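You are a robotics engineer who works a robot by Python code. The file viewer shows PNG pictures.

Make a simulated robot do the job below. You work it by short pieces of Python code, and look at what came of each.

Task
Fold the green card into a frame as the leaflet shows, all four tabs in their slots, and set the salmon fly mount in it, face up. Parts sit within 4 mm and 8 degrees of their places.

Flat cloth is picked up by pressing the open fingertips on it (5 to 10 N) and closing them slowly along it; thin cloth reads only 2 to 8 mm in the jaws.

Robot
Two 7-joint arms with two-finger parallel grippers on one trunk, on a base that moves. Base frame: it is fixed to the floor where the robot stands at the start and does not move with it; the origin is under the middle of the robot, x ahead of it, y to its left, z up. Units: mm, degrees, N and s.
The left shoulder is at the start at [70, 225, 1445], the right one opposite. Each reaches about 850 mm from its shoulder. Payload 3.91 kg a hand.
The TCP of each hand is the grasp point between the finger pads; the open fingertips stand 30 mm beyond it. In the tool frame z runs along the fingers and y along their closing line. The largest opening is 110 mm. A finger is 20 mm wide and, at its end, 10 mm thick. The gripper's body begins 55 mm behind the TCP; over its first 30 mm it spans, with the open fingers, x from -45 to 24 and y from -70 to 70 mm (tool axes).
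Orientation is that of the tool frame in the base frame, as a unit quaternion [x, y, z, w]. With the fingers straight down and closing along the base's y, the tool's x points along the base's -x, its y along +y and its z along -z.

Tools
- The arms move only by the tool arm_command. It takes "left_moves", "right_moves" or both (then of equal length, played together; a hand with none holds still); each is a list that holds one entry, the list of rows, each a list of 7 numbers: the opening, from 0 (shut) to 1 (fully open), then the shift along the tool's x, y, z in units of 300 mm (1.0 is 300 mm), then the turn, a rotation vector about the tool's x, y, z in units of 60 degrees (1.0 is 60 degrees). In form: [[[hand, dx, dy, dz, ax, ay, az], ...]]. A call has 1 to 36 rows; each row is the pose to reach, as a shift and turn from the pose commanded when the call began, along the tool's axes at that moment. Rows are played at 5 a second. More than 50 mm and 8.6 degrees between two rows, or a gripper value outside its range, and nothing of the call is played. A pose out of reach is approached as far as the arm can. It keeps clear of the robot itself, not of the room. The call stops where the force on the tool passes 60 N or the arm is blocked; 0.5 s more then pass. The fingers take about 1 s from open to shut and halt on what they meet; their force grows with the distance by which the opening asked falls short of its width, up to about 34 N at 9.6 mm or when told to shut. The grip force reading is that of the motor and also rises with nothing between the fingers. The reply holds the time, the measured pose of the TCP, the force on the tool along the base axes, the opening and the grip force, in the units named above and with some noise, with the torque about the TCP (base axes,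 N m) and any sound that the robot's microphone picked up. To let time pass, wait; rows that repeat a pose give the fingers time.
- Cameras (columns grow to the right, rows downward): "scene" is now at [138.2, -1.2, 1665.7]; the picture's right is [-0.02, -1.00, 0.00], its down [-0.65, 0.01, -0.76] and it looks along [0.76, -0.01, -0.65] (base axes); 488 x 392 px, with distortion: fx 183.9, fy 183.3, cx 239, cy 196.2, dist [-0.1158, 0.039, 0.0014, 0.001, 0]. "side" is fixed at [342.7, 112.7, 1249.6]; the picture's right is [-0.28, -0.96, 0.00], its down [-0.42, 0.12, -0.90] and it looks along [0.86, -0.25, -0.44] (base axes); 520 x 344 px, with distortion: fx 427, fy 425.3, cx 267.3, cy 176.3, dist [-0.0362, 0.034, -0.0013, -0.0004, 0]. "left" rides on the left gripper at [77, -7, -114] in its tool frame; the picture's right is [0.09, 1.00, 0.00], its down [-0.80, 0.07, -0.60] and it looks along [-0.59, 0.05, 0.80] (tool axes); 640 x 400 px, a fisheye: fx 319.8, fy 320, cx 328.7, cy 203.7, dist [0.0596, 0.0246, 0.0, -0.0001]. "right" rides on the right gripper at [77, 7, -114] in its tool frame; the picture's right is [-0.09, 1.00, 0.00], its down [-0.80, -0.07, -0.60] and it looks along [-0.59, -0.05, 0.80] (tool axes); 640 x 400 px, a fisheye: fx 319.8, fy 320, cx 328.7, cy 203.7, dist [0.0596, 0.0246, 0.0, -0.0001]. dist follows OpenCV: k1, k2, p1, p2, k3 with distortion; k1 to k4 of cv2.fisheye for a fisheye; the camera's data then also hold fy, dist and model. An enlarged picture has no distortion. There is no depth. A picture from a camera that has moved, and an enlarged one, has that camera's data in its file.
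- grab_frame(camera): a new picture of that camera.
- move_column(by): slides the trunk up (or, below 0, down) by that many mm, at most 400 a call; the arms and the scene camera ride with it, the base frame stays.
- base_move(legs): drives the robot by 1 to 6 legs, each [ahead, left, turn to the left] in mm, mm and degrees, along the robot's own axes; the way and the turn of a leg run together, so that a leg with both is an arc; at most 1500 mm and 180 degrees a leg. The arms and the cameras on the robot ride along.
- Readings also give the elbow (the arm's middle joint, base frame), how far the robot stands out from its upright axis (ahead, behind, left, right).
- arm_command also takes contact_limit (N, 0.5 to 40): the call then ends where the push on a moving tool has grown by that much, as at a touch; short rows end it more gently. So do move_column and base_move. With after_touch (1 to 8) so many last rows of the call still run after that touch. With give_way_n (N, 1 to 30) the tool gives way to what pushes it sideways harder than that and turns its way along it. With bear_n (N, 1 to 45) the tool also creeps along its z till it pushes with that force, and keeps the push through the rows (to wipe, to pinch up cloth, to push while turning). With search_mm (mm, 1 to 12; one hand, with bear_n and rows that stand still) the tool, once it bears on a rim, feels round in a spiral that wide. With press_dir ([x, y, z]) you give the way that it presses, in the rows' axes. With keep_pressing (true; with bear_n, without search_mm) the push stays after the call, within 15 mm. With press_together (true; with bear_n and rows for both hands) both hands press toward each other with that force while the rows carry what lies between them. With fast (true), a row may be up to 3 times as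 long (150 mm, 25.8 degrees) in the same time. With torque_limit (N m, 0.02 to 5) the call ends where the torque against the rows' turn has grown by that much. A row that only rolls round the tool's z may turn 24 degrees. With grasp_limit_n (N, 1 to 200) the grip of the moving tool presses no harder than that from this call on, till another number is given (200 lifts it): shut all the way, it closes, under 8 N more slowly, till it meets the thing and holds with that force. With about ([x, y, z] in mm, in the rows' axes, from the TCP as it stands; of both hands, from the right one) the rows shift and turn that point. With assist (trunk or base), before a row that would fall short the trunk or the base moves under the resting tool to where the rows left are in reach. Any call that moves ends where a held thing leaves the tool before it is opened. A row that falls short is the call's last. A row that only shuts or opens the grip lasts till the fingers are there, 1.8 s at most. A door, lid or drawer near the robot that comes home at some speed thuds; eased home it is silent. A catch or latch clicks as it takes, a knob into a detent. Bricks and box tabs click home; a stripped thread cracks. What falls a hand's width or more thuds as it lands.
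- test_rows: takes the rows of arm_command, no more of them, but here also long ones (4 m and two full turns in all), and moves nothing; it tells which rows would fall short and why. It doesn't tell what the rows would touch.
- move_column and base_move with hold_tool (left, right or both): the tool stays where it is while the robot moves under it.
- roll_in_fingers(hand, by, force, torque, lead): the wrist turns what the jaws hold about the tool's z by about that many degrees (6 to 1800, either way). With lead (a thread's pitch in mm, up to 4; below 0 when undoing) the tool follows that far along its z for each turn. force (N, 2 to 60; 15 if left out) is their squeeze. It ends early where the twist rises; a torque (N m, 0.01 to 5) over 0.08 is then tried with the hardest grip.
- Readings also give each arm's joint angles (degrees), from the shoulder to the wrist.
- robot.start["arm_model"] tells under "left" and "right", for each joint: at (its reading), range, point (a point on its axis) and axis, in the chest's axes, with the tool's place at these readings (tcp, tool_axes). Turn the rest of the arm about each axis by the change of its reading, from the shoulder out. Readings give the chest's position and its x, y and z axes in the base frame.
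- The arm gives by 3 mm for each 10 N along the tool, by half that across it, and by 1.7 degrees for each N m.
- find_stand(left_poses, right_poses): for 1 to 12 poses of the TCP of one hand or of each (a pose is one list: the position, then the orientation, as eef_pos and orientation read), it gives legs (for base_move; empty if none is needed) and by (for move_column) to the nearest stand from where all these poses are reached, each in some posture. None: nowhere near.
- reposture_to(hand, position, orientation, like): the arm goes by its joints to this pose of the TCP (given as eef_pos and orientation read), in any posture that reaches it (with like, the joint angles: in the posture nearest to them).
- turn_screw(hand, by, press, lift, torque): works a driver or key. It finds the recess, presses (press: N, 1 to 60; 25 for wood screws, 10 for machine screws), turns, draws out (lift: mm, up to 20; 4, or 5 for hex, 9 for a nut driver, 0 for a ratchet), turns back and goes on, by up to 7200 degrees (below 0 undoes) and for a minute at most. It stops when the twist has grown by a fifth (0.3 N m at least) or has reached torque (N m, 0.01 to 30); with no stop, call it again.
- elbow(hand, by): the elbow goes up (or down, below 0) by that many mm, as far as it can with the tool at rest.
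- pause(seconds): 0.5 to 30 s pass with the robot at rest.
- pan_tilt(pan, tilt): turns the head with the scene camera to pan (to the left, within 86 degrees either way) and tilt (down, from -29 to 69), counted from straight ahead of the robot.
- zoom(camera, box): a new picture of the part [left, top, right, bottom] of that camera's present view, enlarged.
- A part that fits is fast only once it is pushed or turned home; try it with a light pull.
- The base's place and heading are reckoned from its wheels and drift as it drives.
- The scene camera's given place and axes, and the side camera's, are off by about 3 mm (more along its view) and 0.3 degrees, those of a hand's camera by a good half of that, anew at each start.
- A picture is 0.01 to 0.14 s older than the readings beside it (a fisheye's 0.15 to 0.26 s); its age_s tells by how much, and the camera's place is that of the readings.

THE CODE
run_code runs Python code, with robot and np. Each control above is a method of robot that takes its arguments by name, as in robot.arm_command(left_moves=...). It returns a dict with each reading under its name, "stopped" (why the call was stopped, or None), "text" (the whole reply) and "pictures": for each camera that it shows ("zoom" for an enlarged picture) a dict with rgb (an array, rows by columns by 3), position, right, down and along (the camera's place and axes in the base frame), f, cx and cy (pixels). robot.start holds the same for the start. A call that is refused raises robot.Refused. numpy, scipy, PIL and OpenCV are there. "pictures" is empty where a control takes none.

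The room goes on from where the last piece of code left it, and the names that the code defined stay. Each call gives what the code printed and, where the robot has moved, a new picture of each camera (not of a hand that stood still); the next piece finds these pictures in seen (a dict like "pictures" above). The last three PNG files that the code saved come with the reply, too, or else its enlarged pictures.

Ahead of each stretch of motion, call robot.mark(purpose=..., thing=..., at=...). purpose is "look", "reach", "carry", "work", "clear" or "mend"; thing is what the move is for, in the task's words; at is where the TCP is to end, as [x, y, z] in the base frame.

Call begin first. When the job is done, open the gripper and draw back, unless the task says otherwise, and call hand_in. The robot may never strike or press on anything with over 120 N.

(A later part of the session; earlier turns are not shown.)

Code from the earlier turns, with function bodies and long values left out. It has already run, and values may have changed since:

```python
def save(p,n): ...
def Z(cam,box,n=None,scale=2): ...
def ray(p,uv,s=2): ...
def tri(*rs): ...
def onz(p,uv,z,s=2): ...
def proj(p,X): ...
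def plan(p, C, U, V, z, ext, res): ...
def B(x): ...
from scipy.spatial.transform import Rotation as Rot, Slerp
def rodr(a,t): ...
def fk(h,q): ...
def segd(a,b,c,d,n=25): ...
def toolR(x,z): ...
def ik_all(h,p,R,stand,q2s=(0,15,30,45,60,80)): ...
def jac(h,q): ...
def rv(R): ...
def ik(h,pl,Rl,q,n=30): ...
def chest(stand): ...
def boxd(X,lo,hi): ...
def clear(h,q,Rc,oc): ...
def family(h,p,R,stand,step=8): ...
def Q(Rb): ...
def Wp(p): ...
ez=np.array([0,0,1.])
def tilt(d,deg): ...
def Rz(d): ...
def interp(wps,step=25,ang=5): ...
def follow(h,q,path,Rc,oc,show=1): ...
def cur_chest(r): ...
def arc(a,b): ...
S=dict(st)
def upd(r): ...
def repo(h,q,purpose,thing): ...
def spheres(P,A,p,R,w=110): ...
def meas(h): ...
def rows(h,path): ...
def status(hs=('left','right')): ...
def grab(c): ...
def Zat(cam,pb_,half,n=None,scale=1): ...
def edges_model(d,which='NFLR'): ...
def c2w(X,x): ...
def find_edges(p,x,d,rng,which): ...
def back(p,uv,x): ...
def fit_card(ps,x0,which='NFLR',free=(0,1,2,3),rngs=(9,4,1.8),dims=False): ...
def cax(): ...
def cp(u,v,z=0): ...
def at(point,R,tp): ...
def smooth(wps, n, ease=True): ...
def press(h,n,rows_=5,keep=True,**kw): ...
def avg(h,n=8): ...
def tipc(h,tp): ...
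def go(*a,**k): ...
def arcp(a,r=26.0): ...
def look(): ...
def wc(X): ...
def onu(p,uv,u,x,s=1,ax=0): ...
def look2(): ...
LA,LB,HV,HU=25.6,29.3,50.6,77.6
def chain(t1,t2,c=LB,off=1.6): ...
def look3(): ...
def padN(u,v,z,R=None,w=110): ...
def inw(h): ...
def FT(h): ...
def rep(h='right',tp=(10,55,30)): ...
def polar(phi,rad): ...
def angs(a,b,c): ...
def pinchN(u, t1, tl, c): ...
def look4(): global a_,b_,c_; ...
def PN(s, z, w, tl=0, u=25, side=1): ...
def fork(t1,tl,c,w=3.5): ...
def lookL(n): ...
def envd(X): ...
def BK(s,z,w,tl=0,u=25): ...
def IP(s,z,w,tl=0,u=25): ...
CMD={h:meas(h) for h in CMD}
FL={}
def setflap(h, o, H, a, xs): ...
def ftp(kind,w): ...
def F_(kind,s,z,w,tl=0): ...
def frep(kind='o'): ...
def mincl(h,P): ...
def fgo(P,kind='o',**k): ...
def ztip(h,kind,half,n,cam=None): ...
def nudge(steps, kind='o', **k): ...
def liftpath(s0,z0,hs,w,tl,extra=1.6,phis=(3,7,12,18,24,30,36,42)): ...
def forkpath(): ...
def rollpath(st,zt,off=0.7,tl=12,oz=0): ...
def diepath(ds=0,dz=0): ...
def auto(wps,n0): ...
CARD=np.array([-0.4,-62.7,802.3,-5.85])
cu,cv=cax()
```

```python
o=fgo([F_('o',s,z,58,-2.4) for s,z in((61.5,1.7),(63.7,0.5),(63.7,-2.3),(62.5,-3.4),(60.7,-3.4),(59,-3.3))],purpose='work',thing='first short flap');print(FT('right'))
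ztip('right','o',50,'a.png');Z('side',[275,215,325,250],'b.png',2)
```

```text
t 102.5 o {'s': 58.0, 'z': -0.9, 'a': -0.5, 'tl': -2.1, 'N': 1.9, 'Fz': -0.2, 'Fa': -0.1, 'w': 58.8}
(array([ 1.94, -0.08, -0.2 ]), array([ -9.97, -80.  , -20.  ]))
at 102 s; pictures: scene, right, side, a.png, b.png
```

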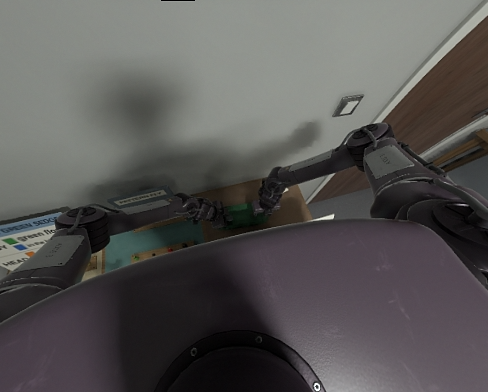

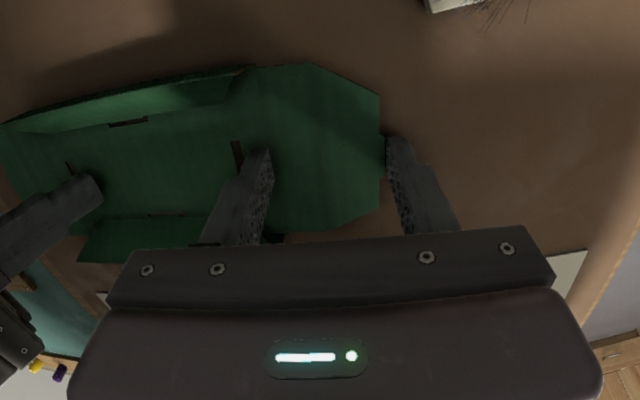

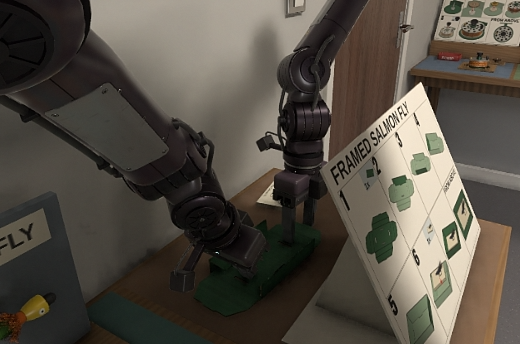

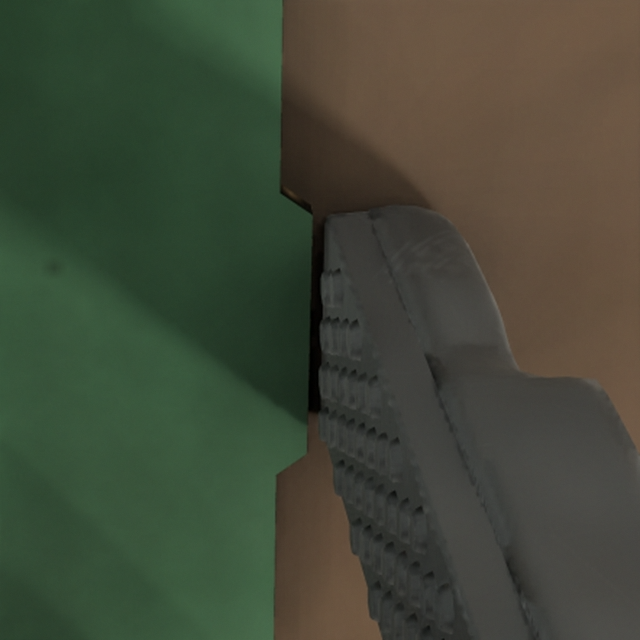

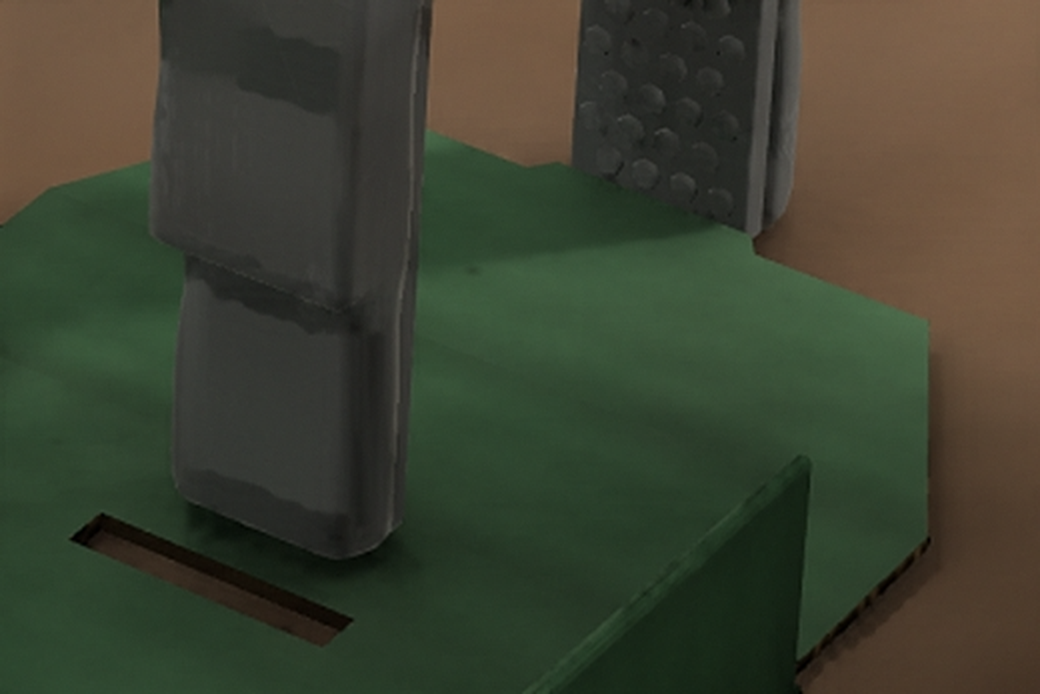

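```python
o=fgo([F_('o',s,z,58,-2.4) for s,z in((62,-3.3),(63.2,-4),(63,-5),(61.5,-5.1),(59.7,-5),(58.3,-4.6))]);print(FT('right'))
ztip('right','o',50,'a.png');Z('side',[275,215,325,250],'b.png',2)
```

```text
t 103.7 o {'s': 58.7, 'z': -2.9, 'a': -1.0, 'tl': -1.8, 'N': 2.2, 'Fz': 5.5, 'Fa': -1.0, 'w': 58.7}
(array([ 2.22, -1.04,  5.5 ]), array([ -39.88, -270.02,  -20.  ]))
at 104 s; pictures: scene, side, a.png, b.png
```

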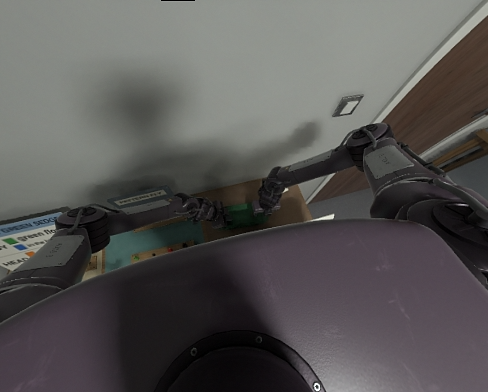

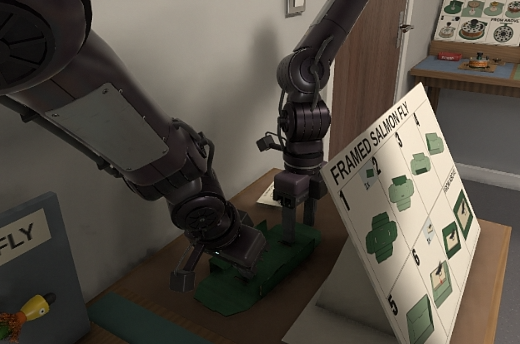

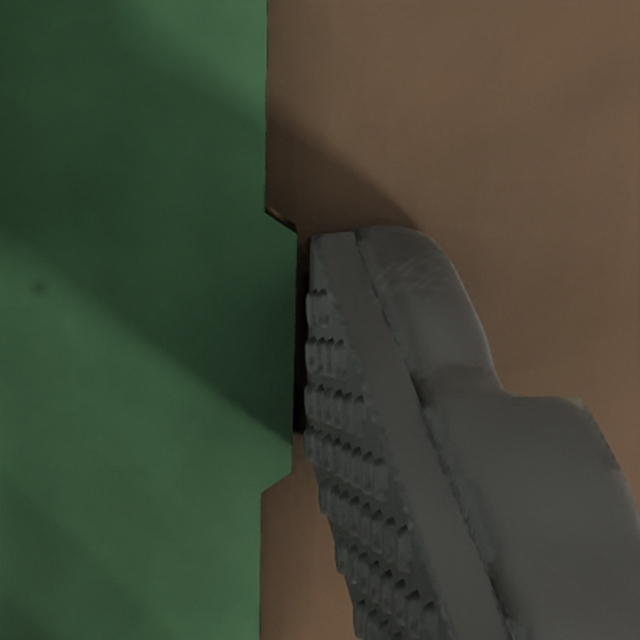

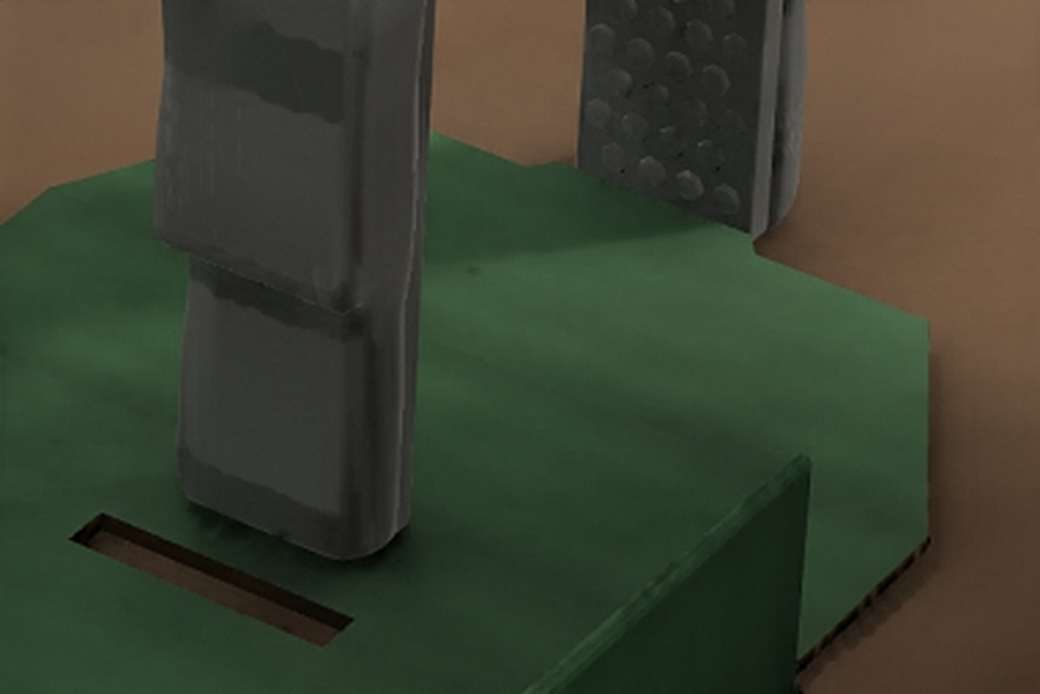

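```python
P=[F_('o',57.5,-4,58,-2.4)]+liftpath(58.3,-3.6,2.7,58,-2.4,extra=0.9,phis=(2,6,12,18,24,30,36,42))
o=fgo(P);ztip('right','o',70,'a.png');Z('side',[255,195,325,260],'b.png',2)
```

```text
t 106.2 o {'s': 41.8, 'z': 32.9, 'a': -0.5, 'tl': -2.0, 'N': 3.4, 'Fz': 1.1, 'Fa': -0.6, 'w': 58.8}
at 106 s; pictures: scene, right, side, a.png, b.png
```

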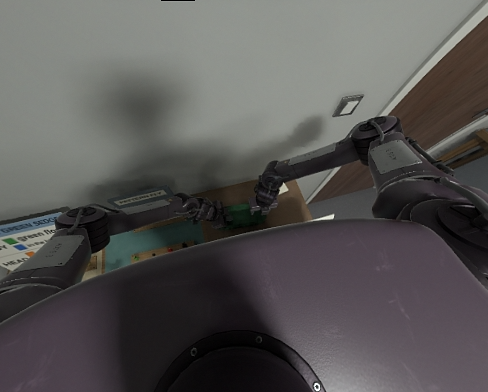

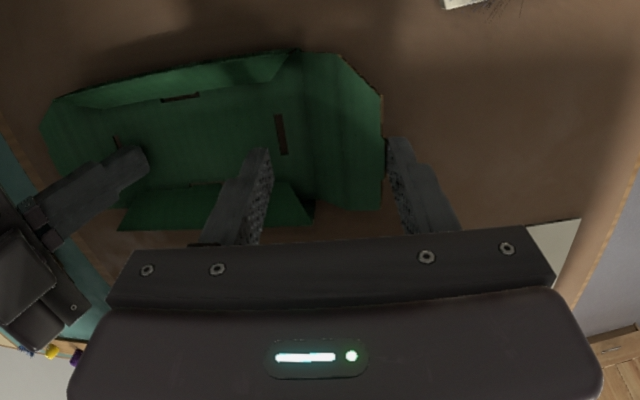

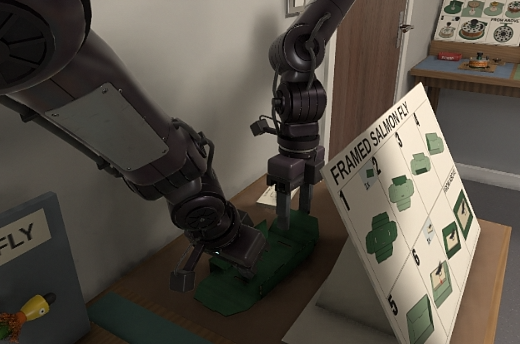

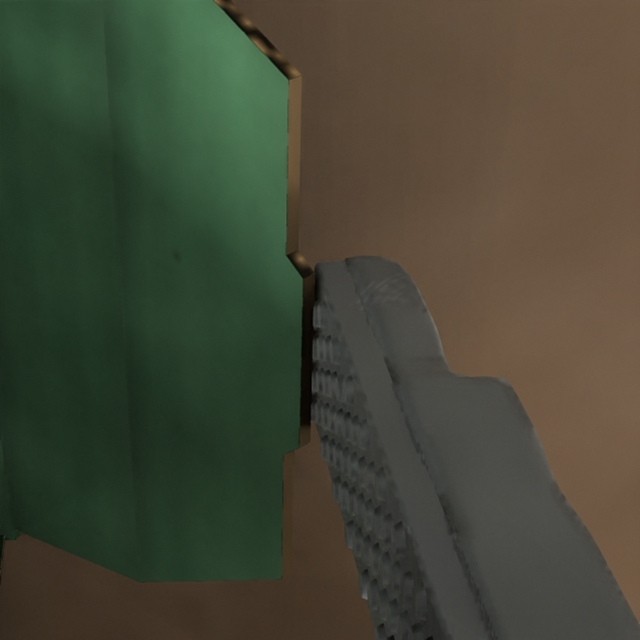

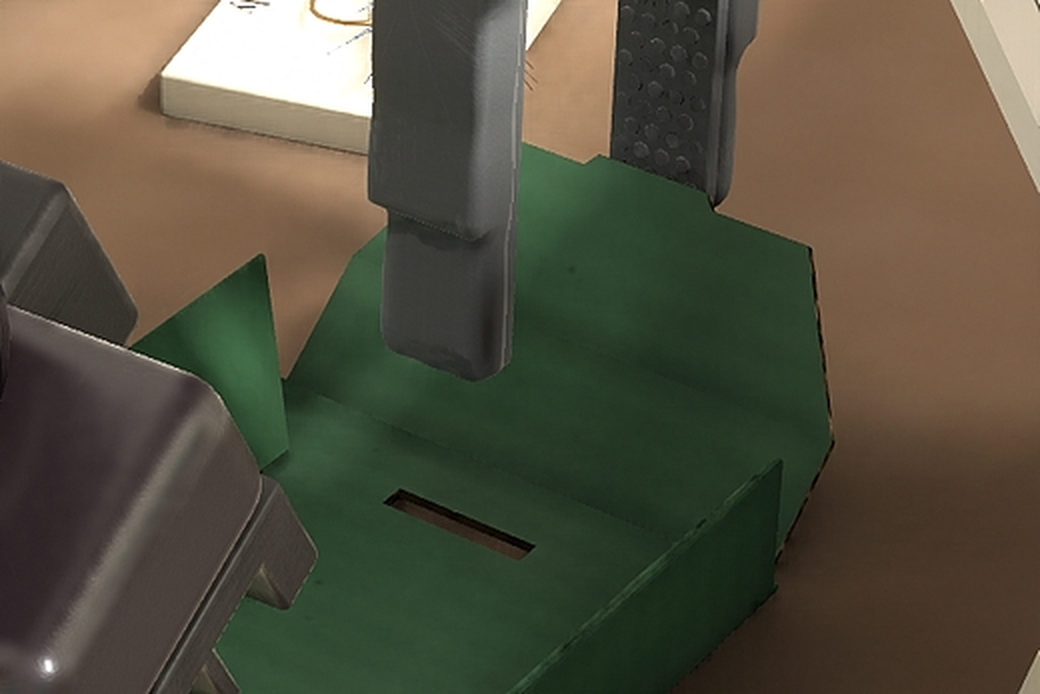

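```python
xl=fit_card([Zat('left',[-20,-60,803],230)],CARD,'L')[0];print(xl)
o_=Rz(CARD[3])@FL['o']
P=[(p+o_*ds+ez*dz,R,w) for (p,R,w),ds,dz in zip(forkpath(),np.linspace(3.8,1.5,12),np.linspace(1.2,-1,12))]
o=fgo(P,'m');Z('side',[255,195,325,260],'a.png',2)
o=fgo([F_('o',28,19,14,13),F_('o',34,27,20,6),F_('o',38,35,20,0)]);c_=Z('side',[255,195,325,260],'b.png',2);a_=ztip('right','m',150,'c.png')
```

```text
[ -0.03 -63.58 804.33  -6.01]
t 109.0 m {'s': 20.5, 'z': 13.1, 'a': -0.7, 'tl': 18.0, 'N': -0.1, 'Fz': 0.9, 'Fa': 0.6, 'w': 5.5}
t 110.1 o {'s': 35.2, 'z': 36.9, 'a': -0.5, 'tl': 0.2, 'N': 0.0, 'Fz': -0.1, 'Fa': -0.5, 'w': 20.4}
at 110 s; pictures: scene, right, side, a.png, b.png, c.png
```

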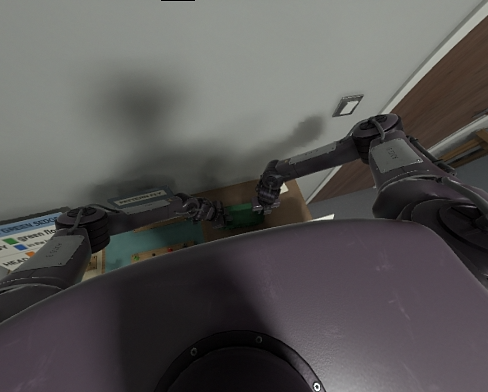

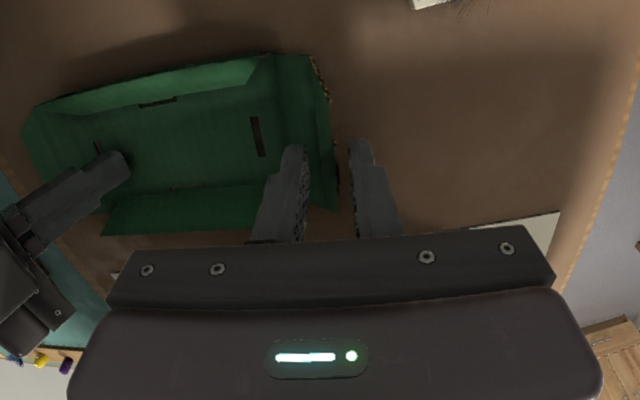

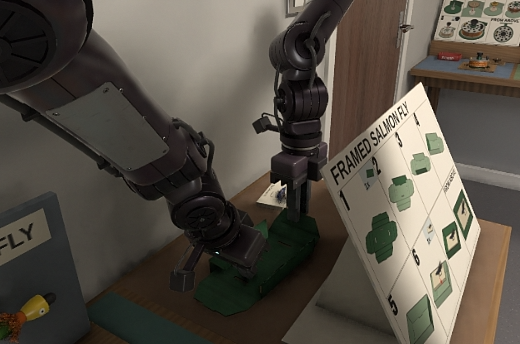

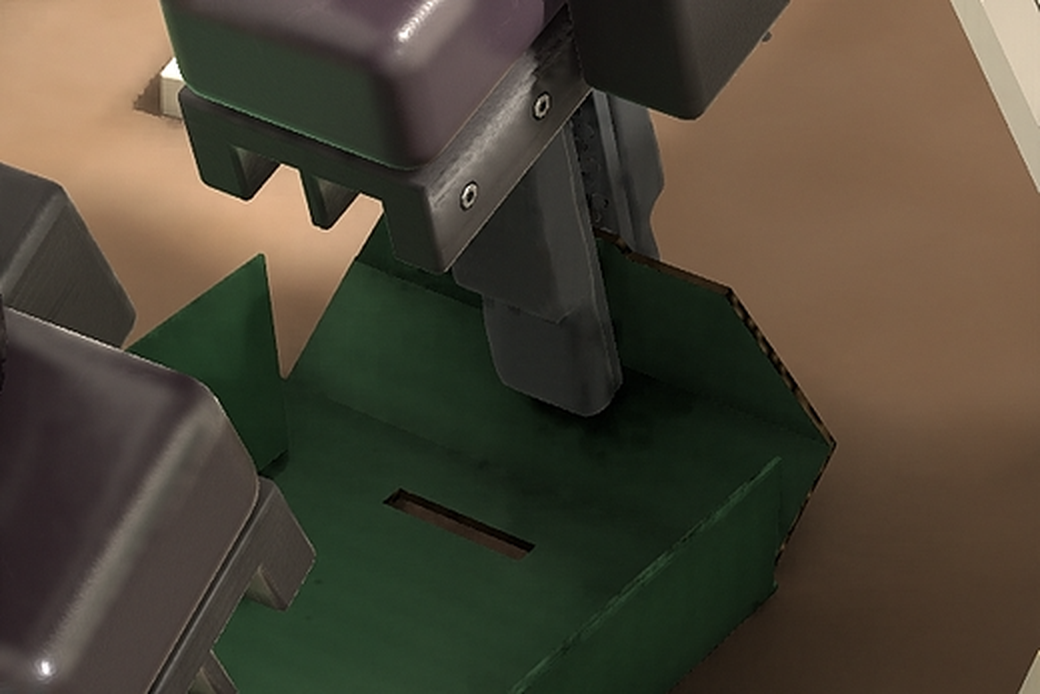

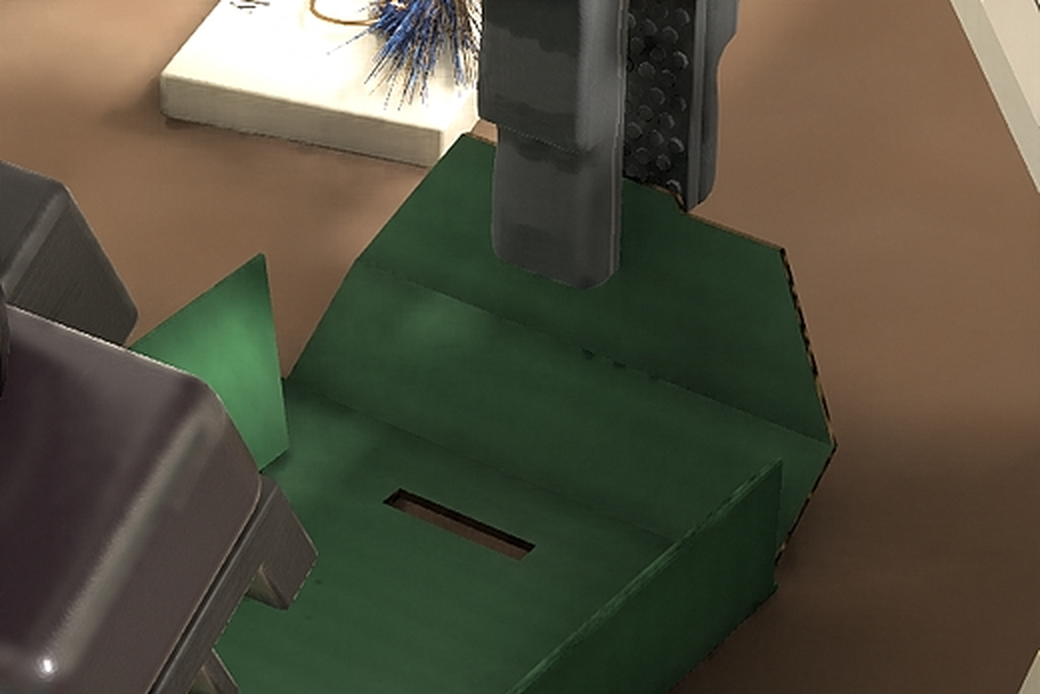

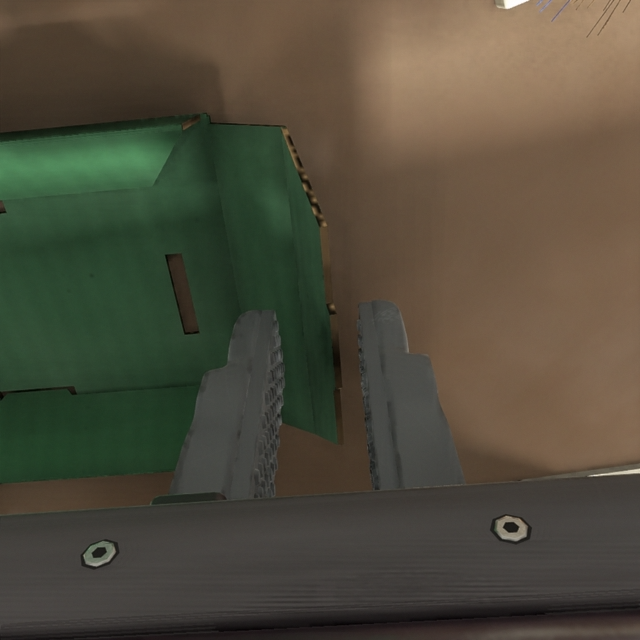

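```python
def onzc(p,uv,z,x,s=1): return onu(p,uv,z,x,s,2)
print('hinge',onu(a_,(211,123),48.7,CARD,1,1),'h2',onu(a_,(281,128),48.7,CARD,1,1),'tip',onu(a_,(319,226),32.2,CARD,1,1),onu(a_,(336,443),-32.2,CARD,1,1))
for z in(0,1): print([onzc(a_,uv,z,CARD) for uv in((165,255),(182,253),(199,332),(184,334))])
```

```text
hinge [79.09 48.7  12.28] h2 [97.72 48.7  27.33] tip [105.13  32.2   48.64] [104.62 -32.2   44.31]
[array([55.76, 11.31,  0.  ]), array([61.13, 11.48,  0.  ]), array([ 60.86, -15.83,   0.  ]), array([ 55.69, -16.14,  -0.  ])]
[array([56.05, 11.66,  1.  ]), array([61.39, 11.84,  1.  ]), array([ 61.12, -15.33,   1.  ]), array([ 55.98, -15.63,   1.  ])]
at 110 s; pictures: none, as the robot has not moved
```

```python
CARD[:3]+=-1.1*cu
P=rollpath(33,42,off=-2.6,tl=6,oz=-1.2);print(mincl('right',P))
o=fgo(P,'i',purpose='work',thing='first short flap');a_=ztip('right','m',150,'a.png');c_=Z('side',[255,195,325,260],'b.png',2)
```

```text
(array([ 81.,  86., 277., 410.]), array([102.,  54.,  24.,  52.,  35.,  93., 139.]), True)
t 113.6 i {'s': -12.7, 'z': 26.5, 'a': -1.7, 'tl': 0.3, 'N': -0.5, 'Fz': 0.8, 'Fa': 1.7, 'w': 20.4}
at 114 s; pictures: scene, right, side, a.png, b.png
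```

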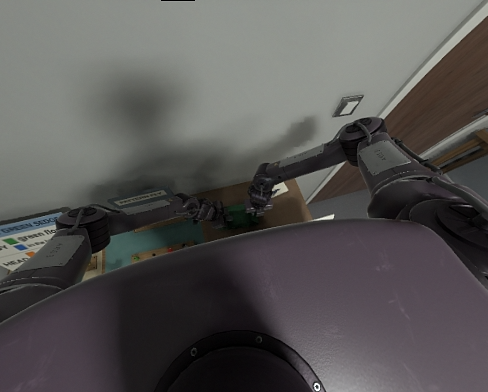

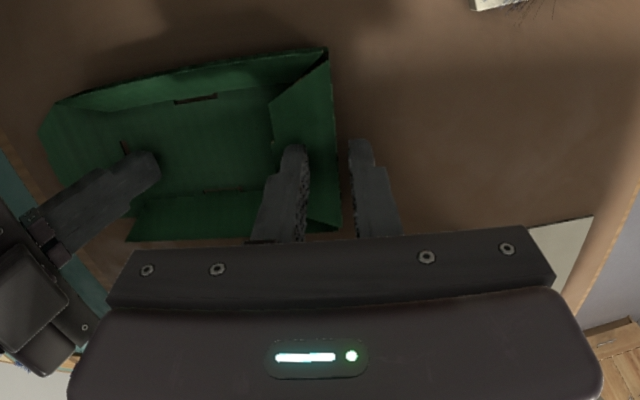

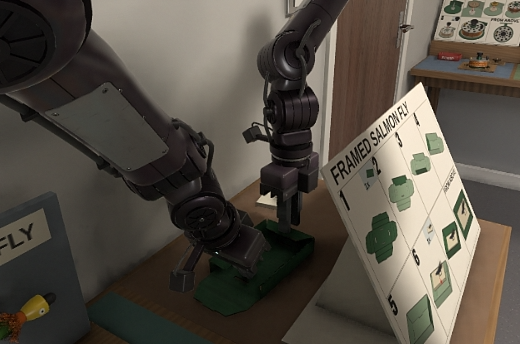

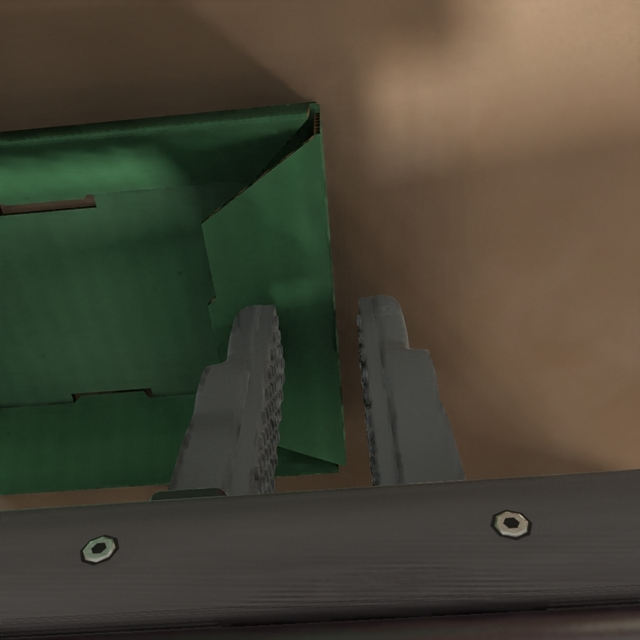

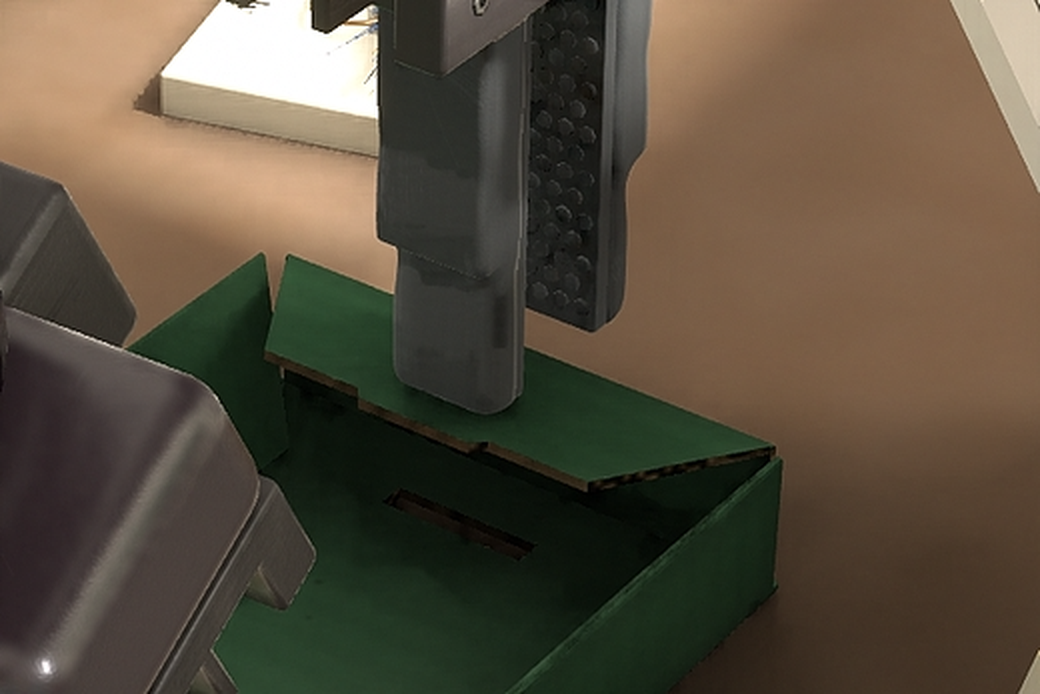

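```python
FL['a']=np.array([0,-1.,0])
P=[(p+o_*ds+ez*dz,R,w) for (p,R,w),ds,dz in zip(diepath(),np.linspace(2.8,0.8,8),np.linspace(-1.5,-2.0,8))]
o=fgo(P,'i',purpose='work',thing='tab of the first short side');a_=ztip('right','m',150,'a.png');c_=Z('side',[255,205,325,270],'b.png',2)
```

```text
TEXT ['heard: click']
t 116.0 i {'s': -10.1, 'z': 8.4, 'a': -0.5, 'tl': 0.0, 'N': -2.3, 'Fz': 2.8, 'Fa': -1.4, 'w': 14.7}
at 116 s; pictures: scene, right, side, a.png, b.png
```

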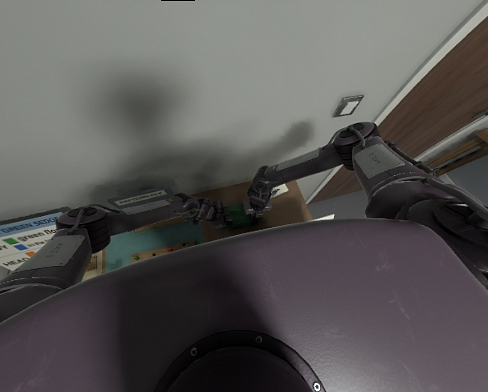

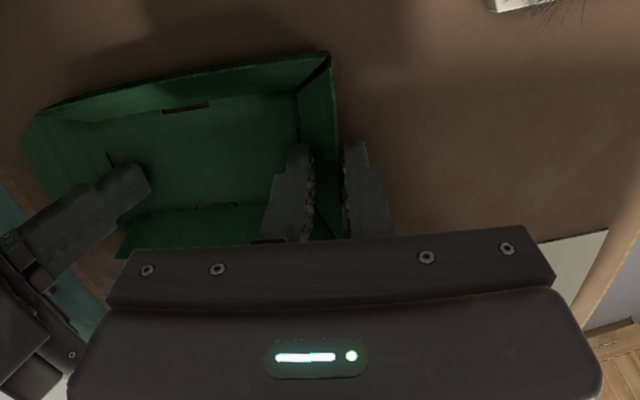

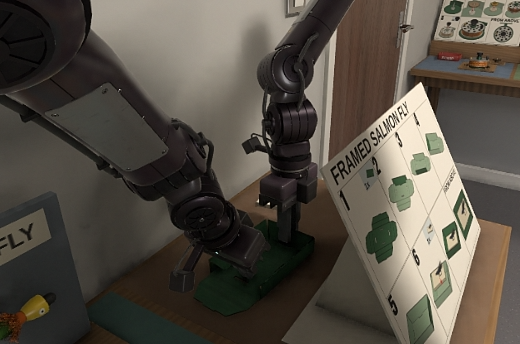

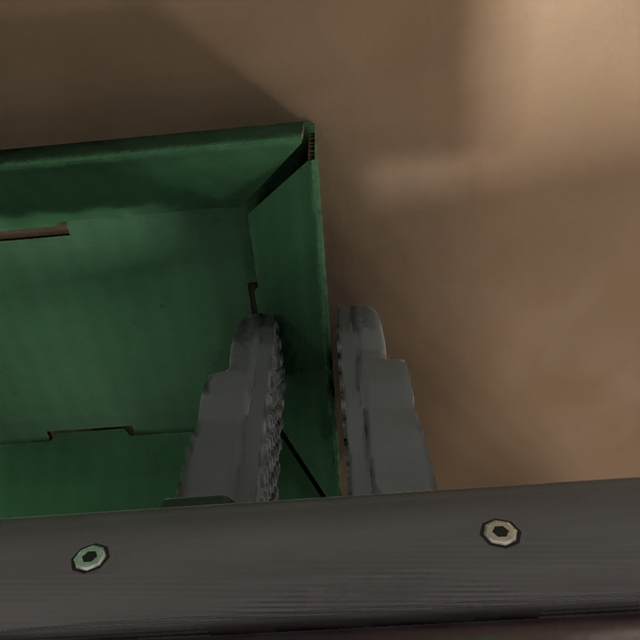

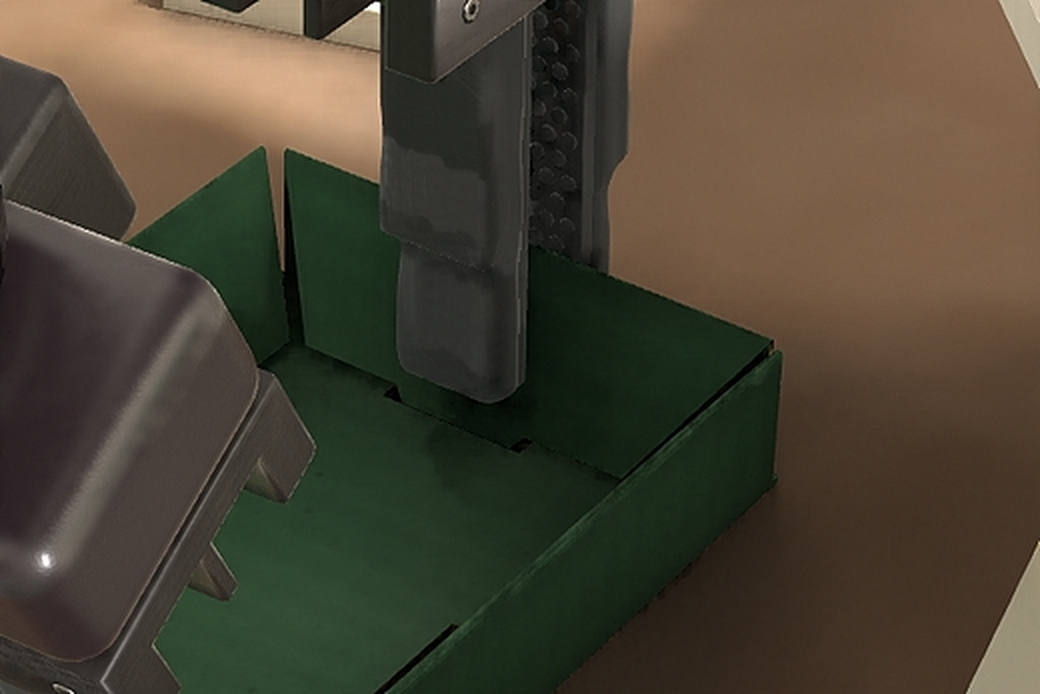

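```python
pr,Rr=CMD['right'];pl,Rl=meas('left')[0]+np.array([-0.5,-2,-13.]),CMD['left'][1];CMD['left']=(pl,Rl)
RRh=toolR(cu,tilt(-cu,26));offR=cu*2.5-ez*1.5
eR=at(cp(48,0,7)+offR,RRh,[10,0,30])
WR=[(pr,Rr,20),(pr+ez*15-cu*1.5,Rr,20),(pr+ez*32-cu*8,Rz(-8)@Rr,18),at(cp(48,3,30)+offR,Rz(20)@toolR(cu,tilt(-cu,20)),[10,0,30])+(0,),at(cp(48,0,14)+offR,RRh,[10,0,30])+(0,),eR+(0,)]
setflap('left',[-1,0,0],HU,[0,0,0],[0,1,0]);eL=F_('o',61,8,58,-2.3)
WL=[(pl,Rl,0),(pl+ez*10,Rl,0),(pl+ez*30-cu*3,Rl,0),(cp(-92,0,58),Rz(-50)@toolR(-cu,tilt(cu,12)),30),F_('o',61,15,58,-2.3),eL]
n=max(len(auto(WR,18)),len(auto(WL,16))+2);PR=smooth(WR,n);PL=[WL[0]]*2+smooth(WL,n-2)
print(n,mincl('right',PR),mincl('left',PL));r=go(PL,PR,test=True)
if 'short' not in r['text'] and min(mincl('right',PR)[0].min(),mincl('left',PL)[0].min())>20:
    r=go(PL,PR,purpose='reach',thing='second short flap');frep();rep('right',(10,0,30))
```

```text
26 (array([ 74.,  87., 254., 401.]), array([106.,  53.,  25.,  55.,  36.,  94., 140.]), True) (array([ 49.,  58.,  56., 198.]), array([ 98.,  21.,   7.,  63.,  39., 110., 131.]), True)
every row is in reach

t 122.3 chest z 1446.1
left p [-111.75  -50.56  841.6 ] err [-0.01  0.73  0.16] [-0.18 -0.29  0.24] F [-0.23  0.49 -0.8 ] T [-25.99 -57.66  10.  ] w 57.2 0.0 
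     q [  64.    7. -125.   71.  -44.  -12.  -29.] clr [111.  68.  98. 251.]
right p [ 52.06 -69.59 839.5 ] err [-0.82 -1.43  0.35] [-0.12  0.01  0.42] F [-0.4  -0.58 -0.3 ] T [ 14.13   0.57 -20.  ] w 0.0 24.0 
     q [ 40.  45. -95.  83. -29.  -6.  29.] clr [ 73. 120. 293. 420.]
t 122.3 o {'s': 60.5, 'z': 8.0, 'a': 0.5, 'tl': -2.6, 'N': 0.3, 'Fz': -0.8, 'Fa': 0.5, 'w': 57.2}
t 122.3 tip [49.83 -1.6   5.85] F,T [-0.34 -0.62 -0.3 ] [ 14.     2.01 -20.  ] cz 1446.1
at 122 s; pictures: scene, right, left, side
```

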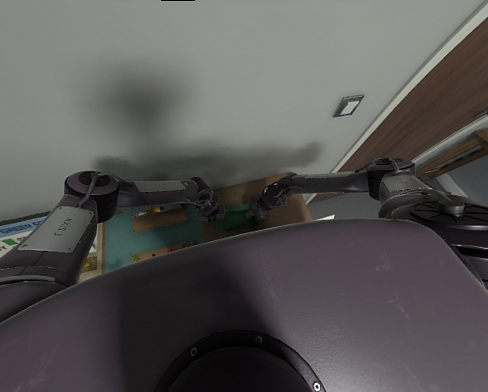

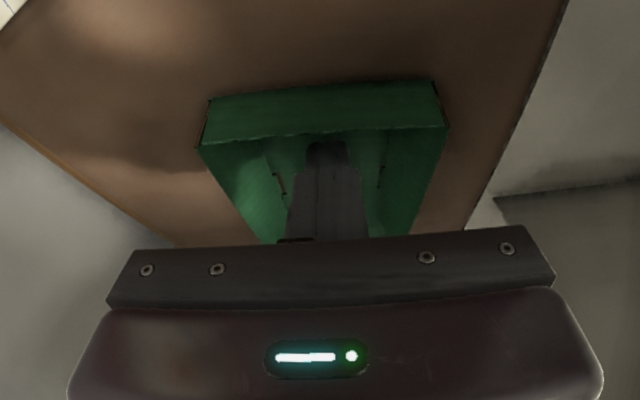

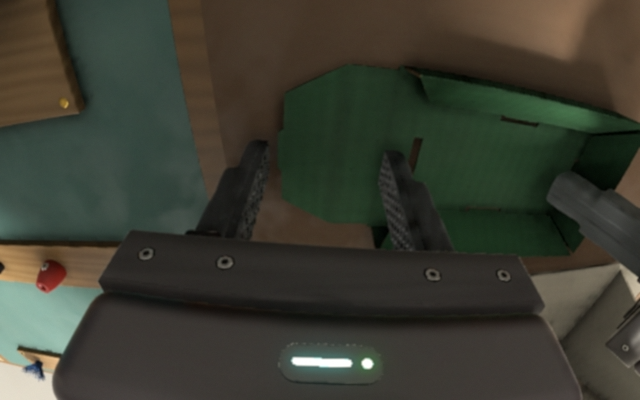

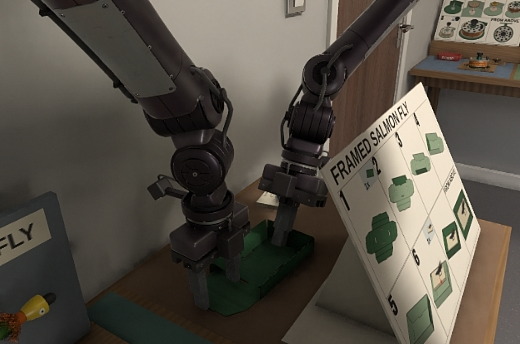

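```python
r=press('right',24,rows_=5,purpose='work',quiet=True);rep('right',(10,0,30));frep()
print(fit_card([Zat('left',cp(-100,0),200)],CARD,'L'))
a_=ztip('left','m',110,'a.png');c_=Z('side',[180,255,270,325],'b.png',2)
```

```text
t 123.6 tip [47.48 -2.68 -1.91] F,T [ 4.12 -4.34 24.3 ] [-71.98 -46.03   0.  ] cz 1445.8
t 123.6 o {'s': 61.7, 'z': 8.9, 'a': -0.1, 'tl': -2.5, 'N': 0.8, 'Fz': 0.9, 'Fa': 0.4, 'w': 57.2}
(array([ -4.2 , -65.54, 804.14,  -6.2 ]), 0.04, 40)
at 124 s; pictures: scene, right, side, a.png, b.png
```

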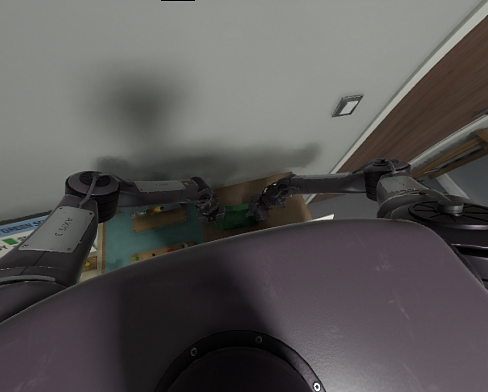

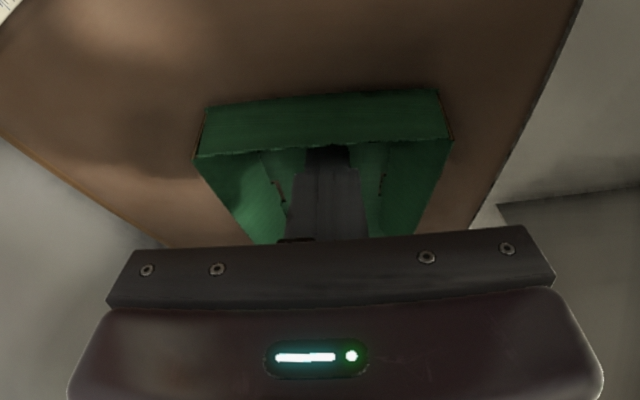

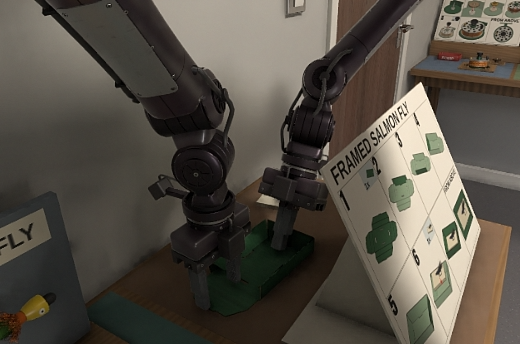

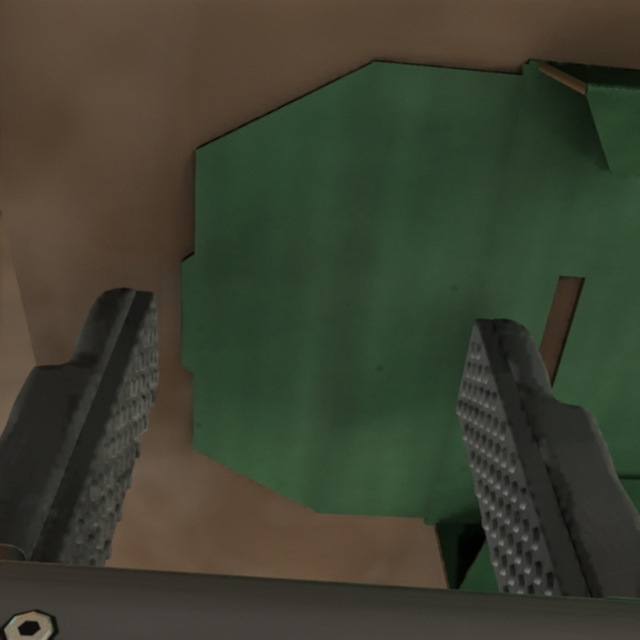

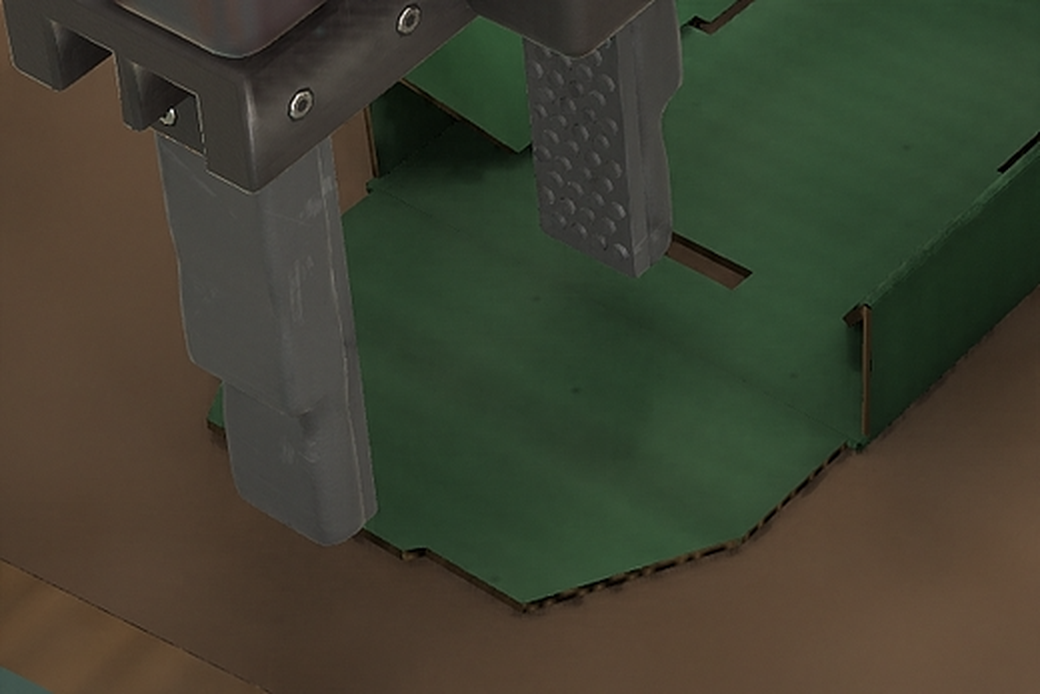

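```python
pw=np.array(S['left_eef_pos']);Rw=Rot.from_quat(S['left_orientation']).as_matrix();cs=[]
for uv in((154,294),(477,321)):
    o,d=ray(a_,uv,1);o=Rw.T@(o-pw);d=Rw.T@d;cs.append(o+d*(29-o[2])/d[2])
print(cs);by=(cs[0][1]+cs[1][1])/2
CARD=np.array([-4.2,-65.5,802.3,-6.1]);cu,cv=cax();CARD[:3]-=by*cu;o=frep()
o=fgo([F_('o',s,z,58,-2.2) for s,z in((60,5.5),(60,2.5),(59.6,0),(59.3,-1.5),(59,-2.5))],purpose='reach',thing='second short flap');print(FT('left'))
ztip('left','o',50,'a.png');Z('side',[190,285,245,325],'b.png',2)
```

```text
[array([  5.31, -30.8 ,  29.  ]), array([ 5.04, 28.83, 29.  ])]
t 123.6 o {'s': 60.3, 'z': 8.9, 'a': 2.5, 'tl': -2.5, 'N': 0.8, 'Fz': 0.9, 'Fa': 0.4, 'w': 57.2}
t 125.6 o {'s': 60.3, 'z': 0.1, 'a': 1.0, 'tl': -2.5, 'N': -0.5, 'Fz': 0.3, 'Fa': 0.0, 'w': 57.2}
(array([0.5, 0. , 0.3]), array([ -8.03,   5.96, -10.  ]))
at 126 s; pictures: scene, left, side, a.png, b.png
```

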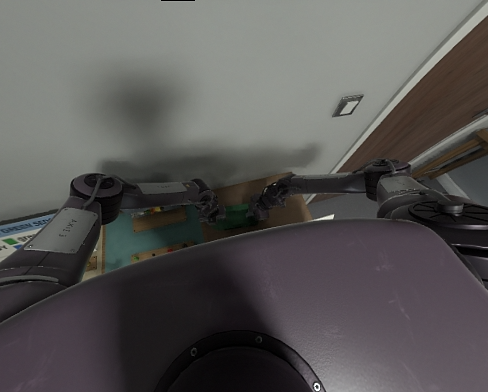

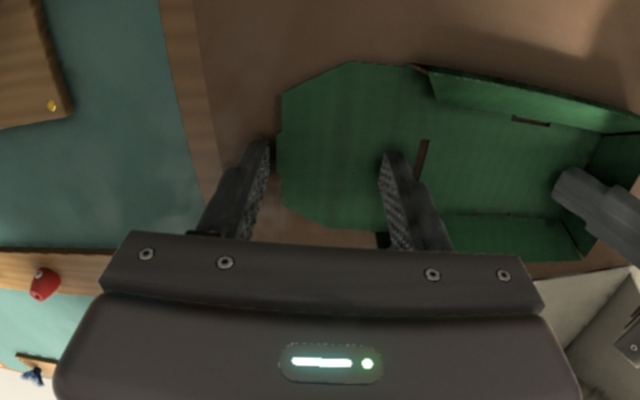

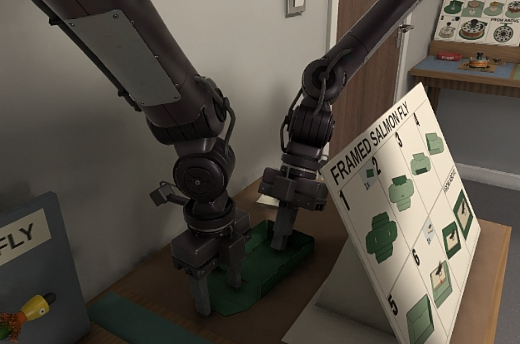

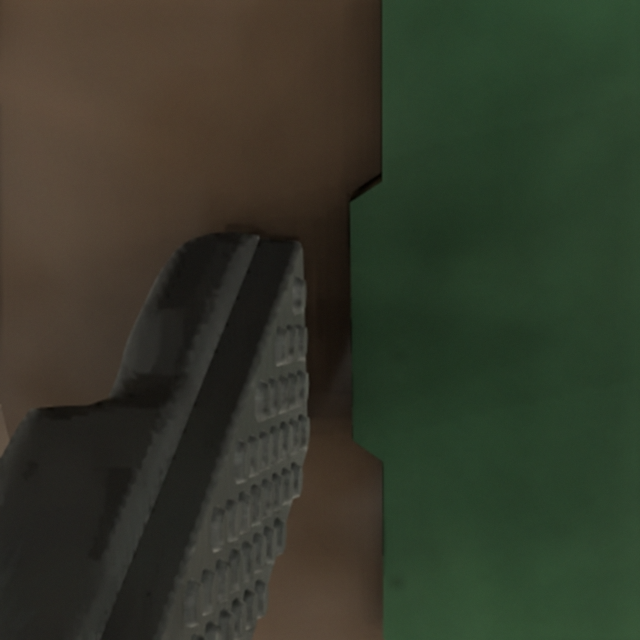

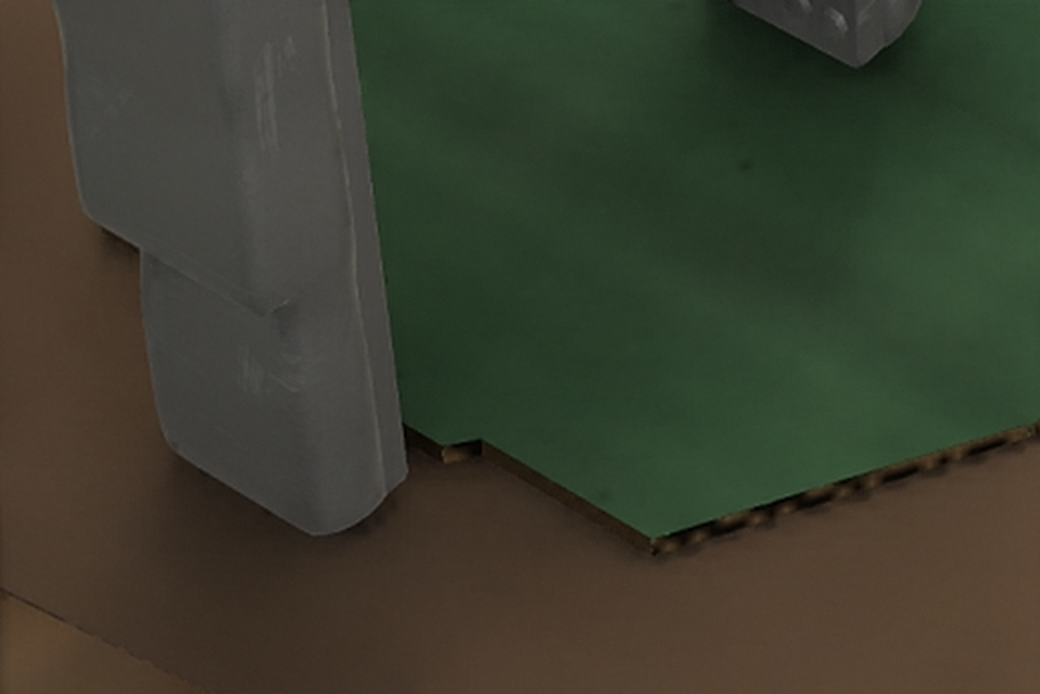

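```python
o=nudge([(-0.7,-0.9),(-1.5,-1.7)]);print(FT('left'))
if o['Fz']<1: o=nudge([(-0.2,-0.6),(-0.4,-1.2)]);print(FT('left'))
ztip('left','o',50,'a.png');Z('side',[190,285,245,325],'b.png',2)
```

```text
t 126.5 o {'s': 58.7, 'z': -2.2, 'a': 0.9, 'tl': -2.2, 'N': 0.7, 'Fz': 2.3, 'Fa': 0.1, 'w': 57.2}
(array([-0.66,  0.12,  2.3 ]), array([  5.48, 108.03,   0.  ]))
at 126 s; pictures: scene, side, a.png, b.png
```

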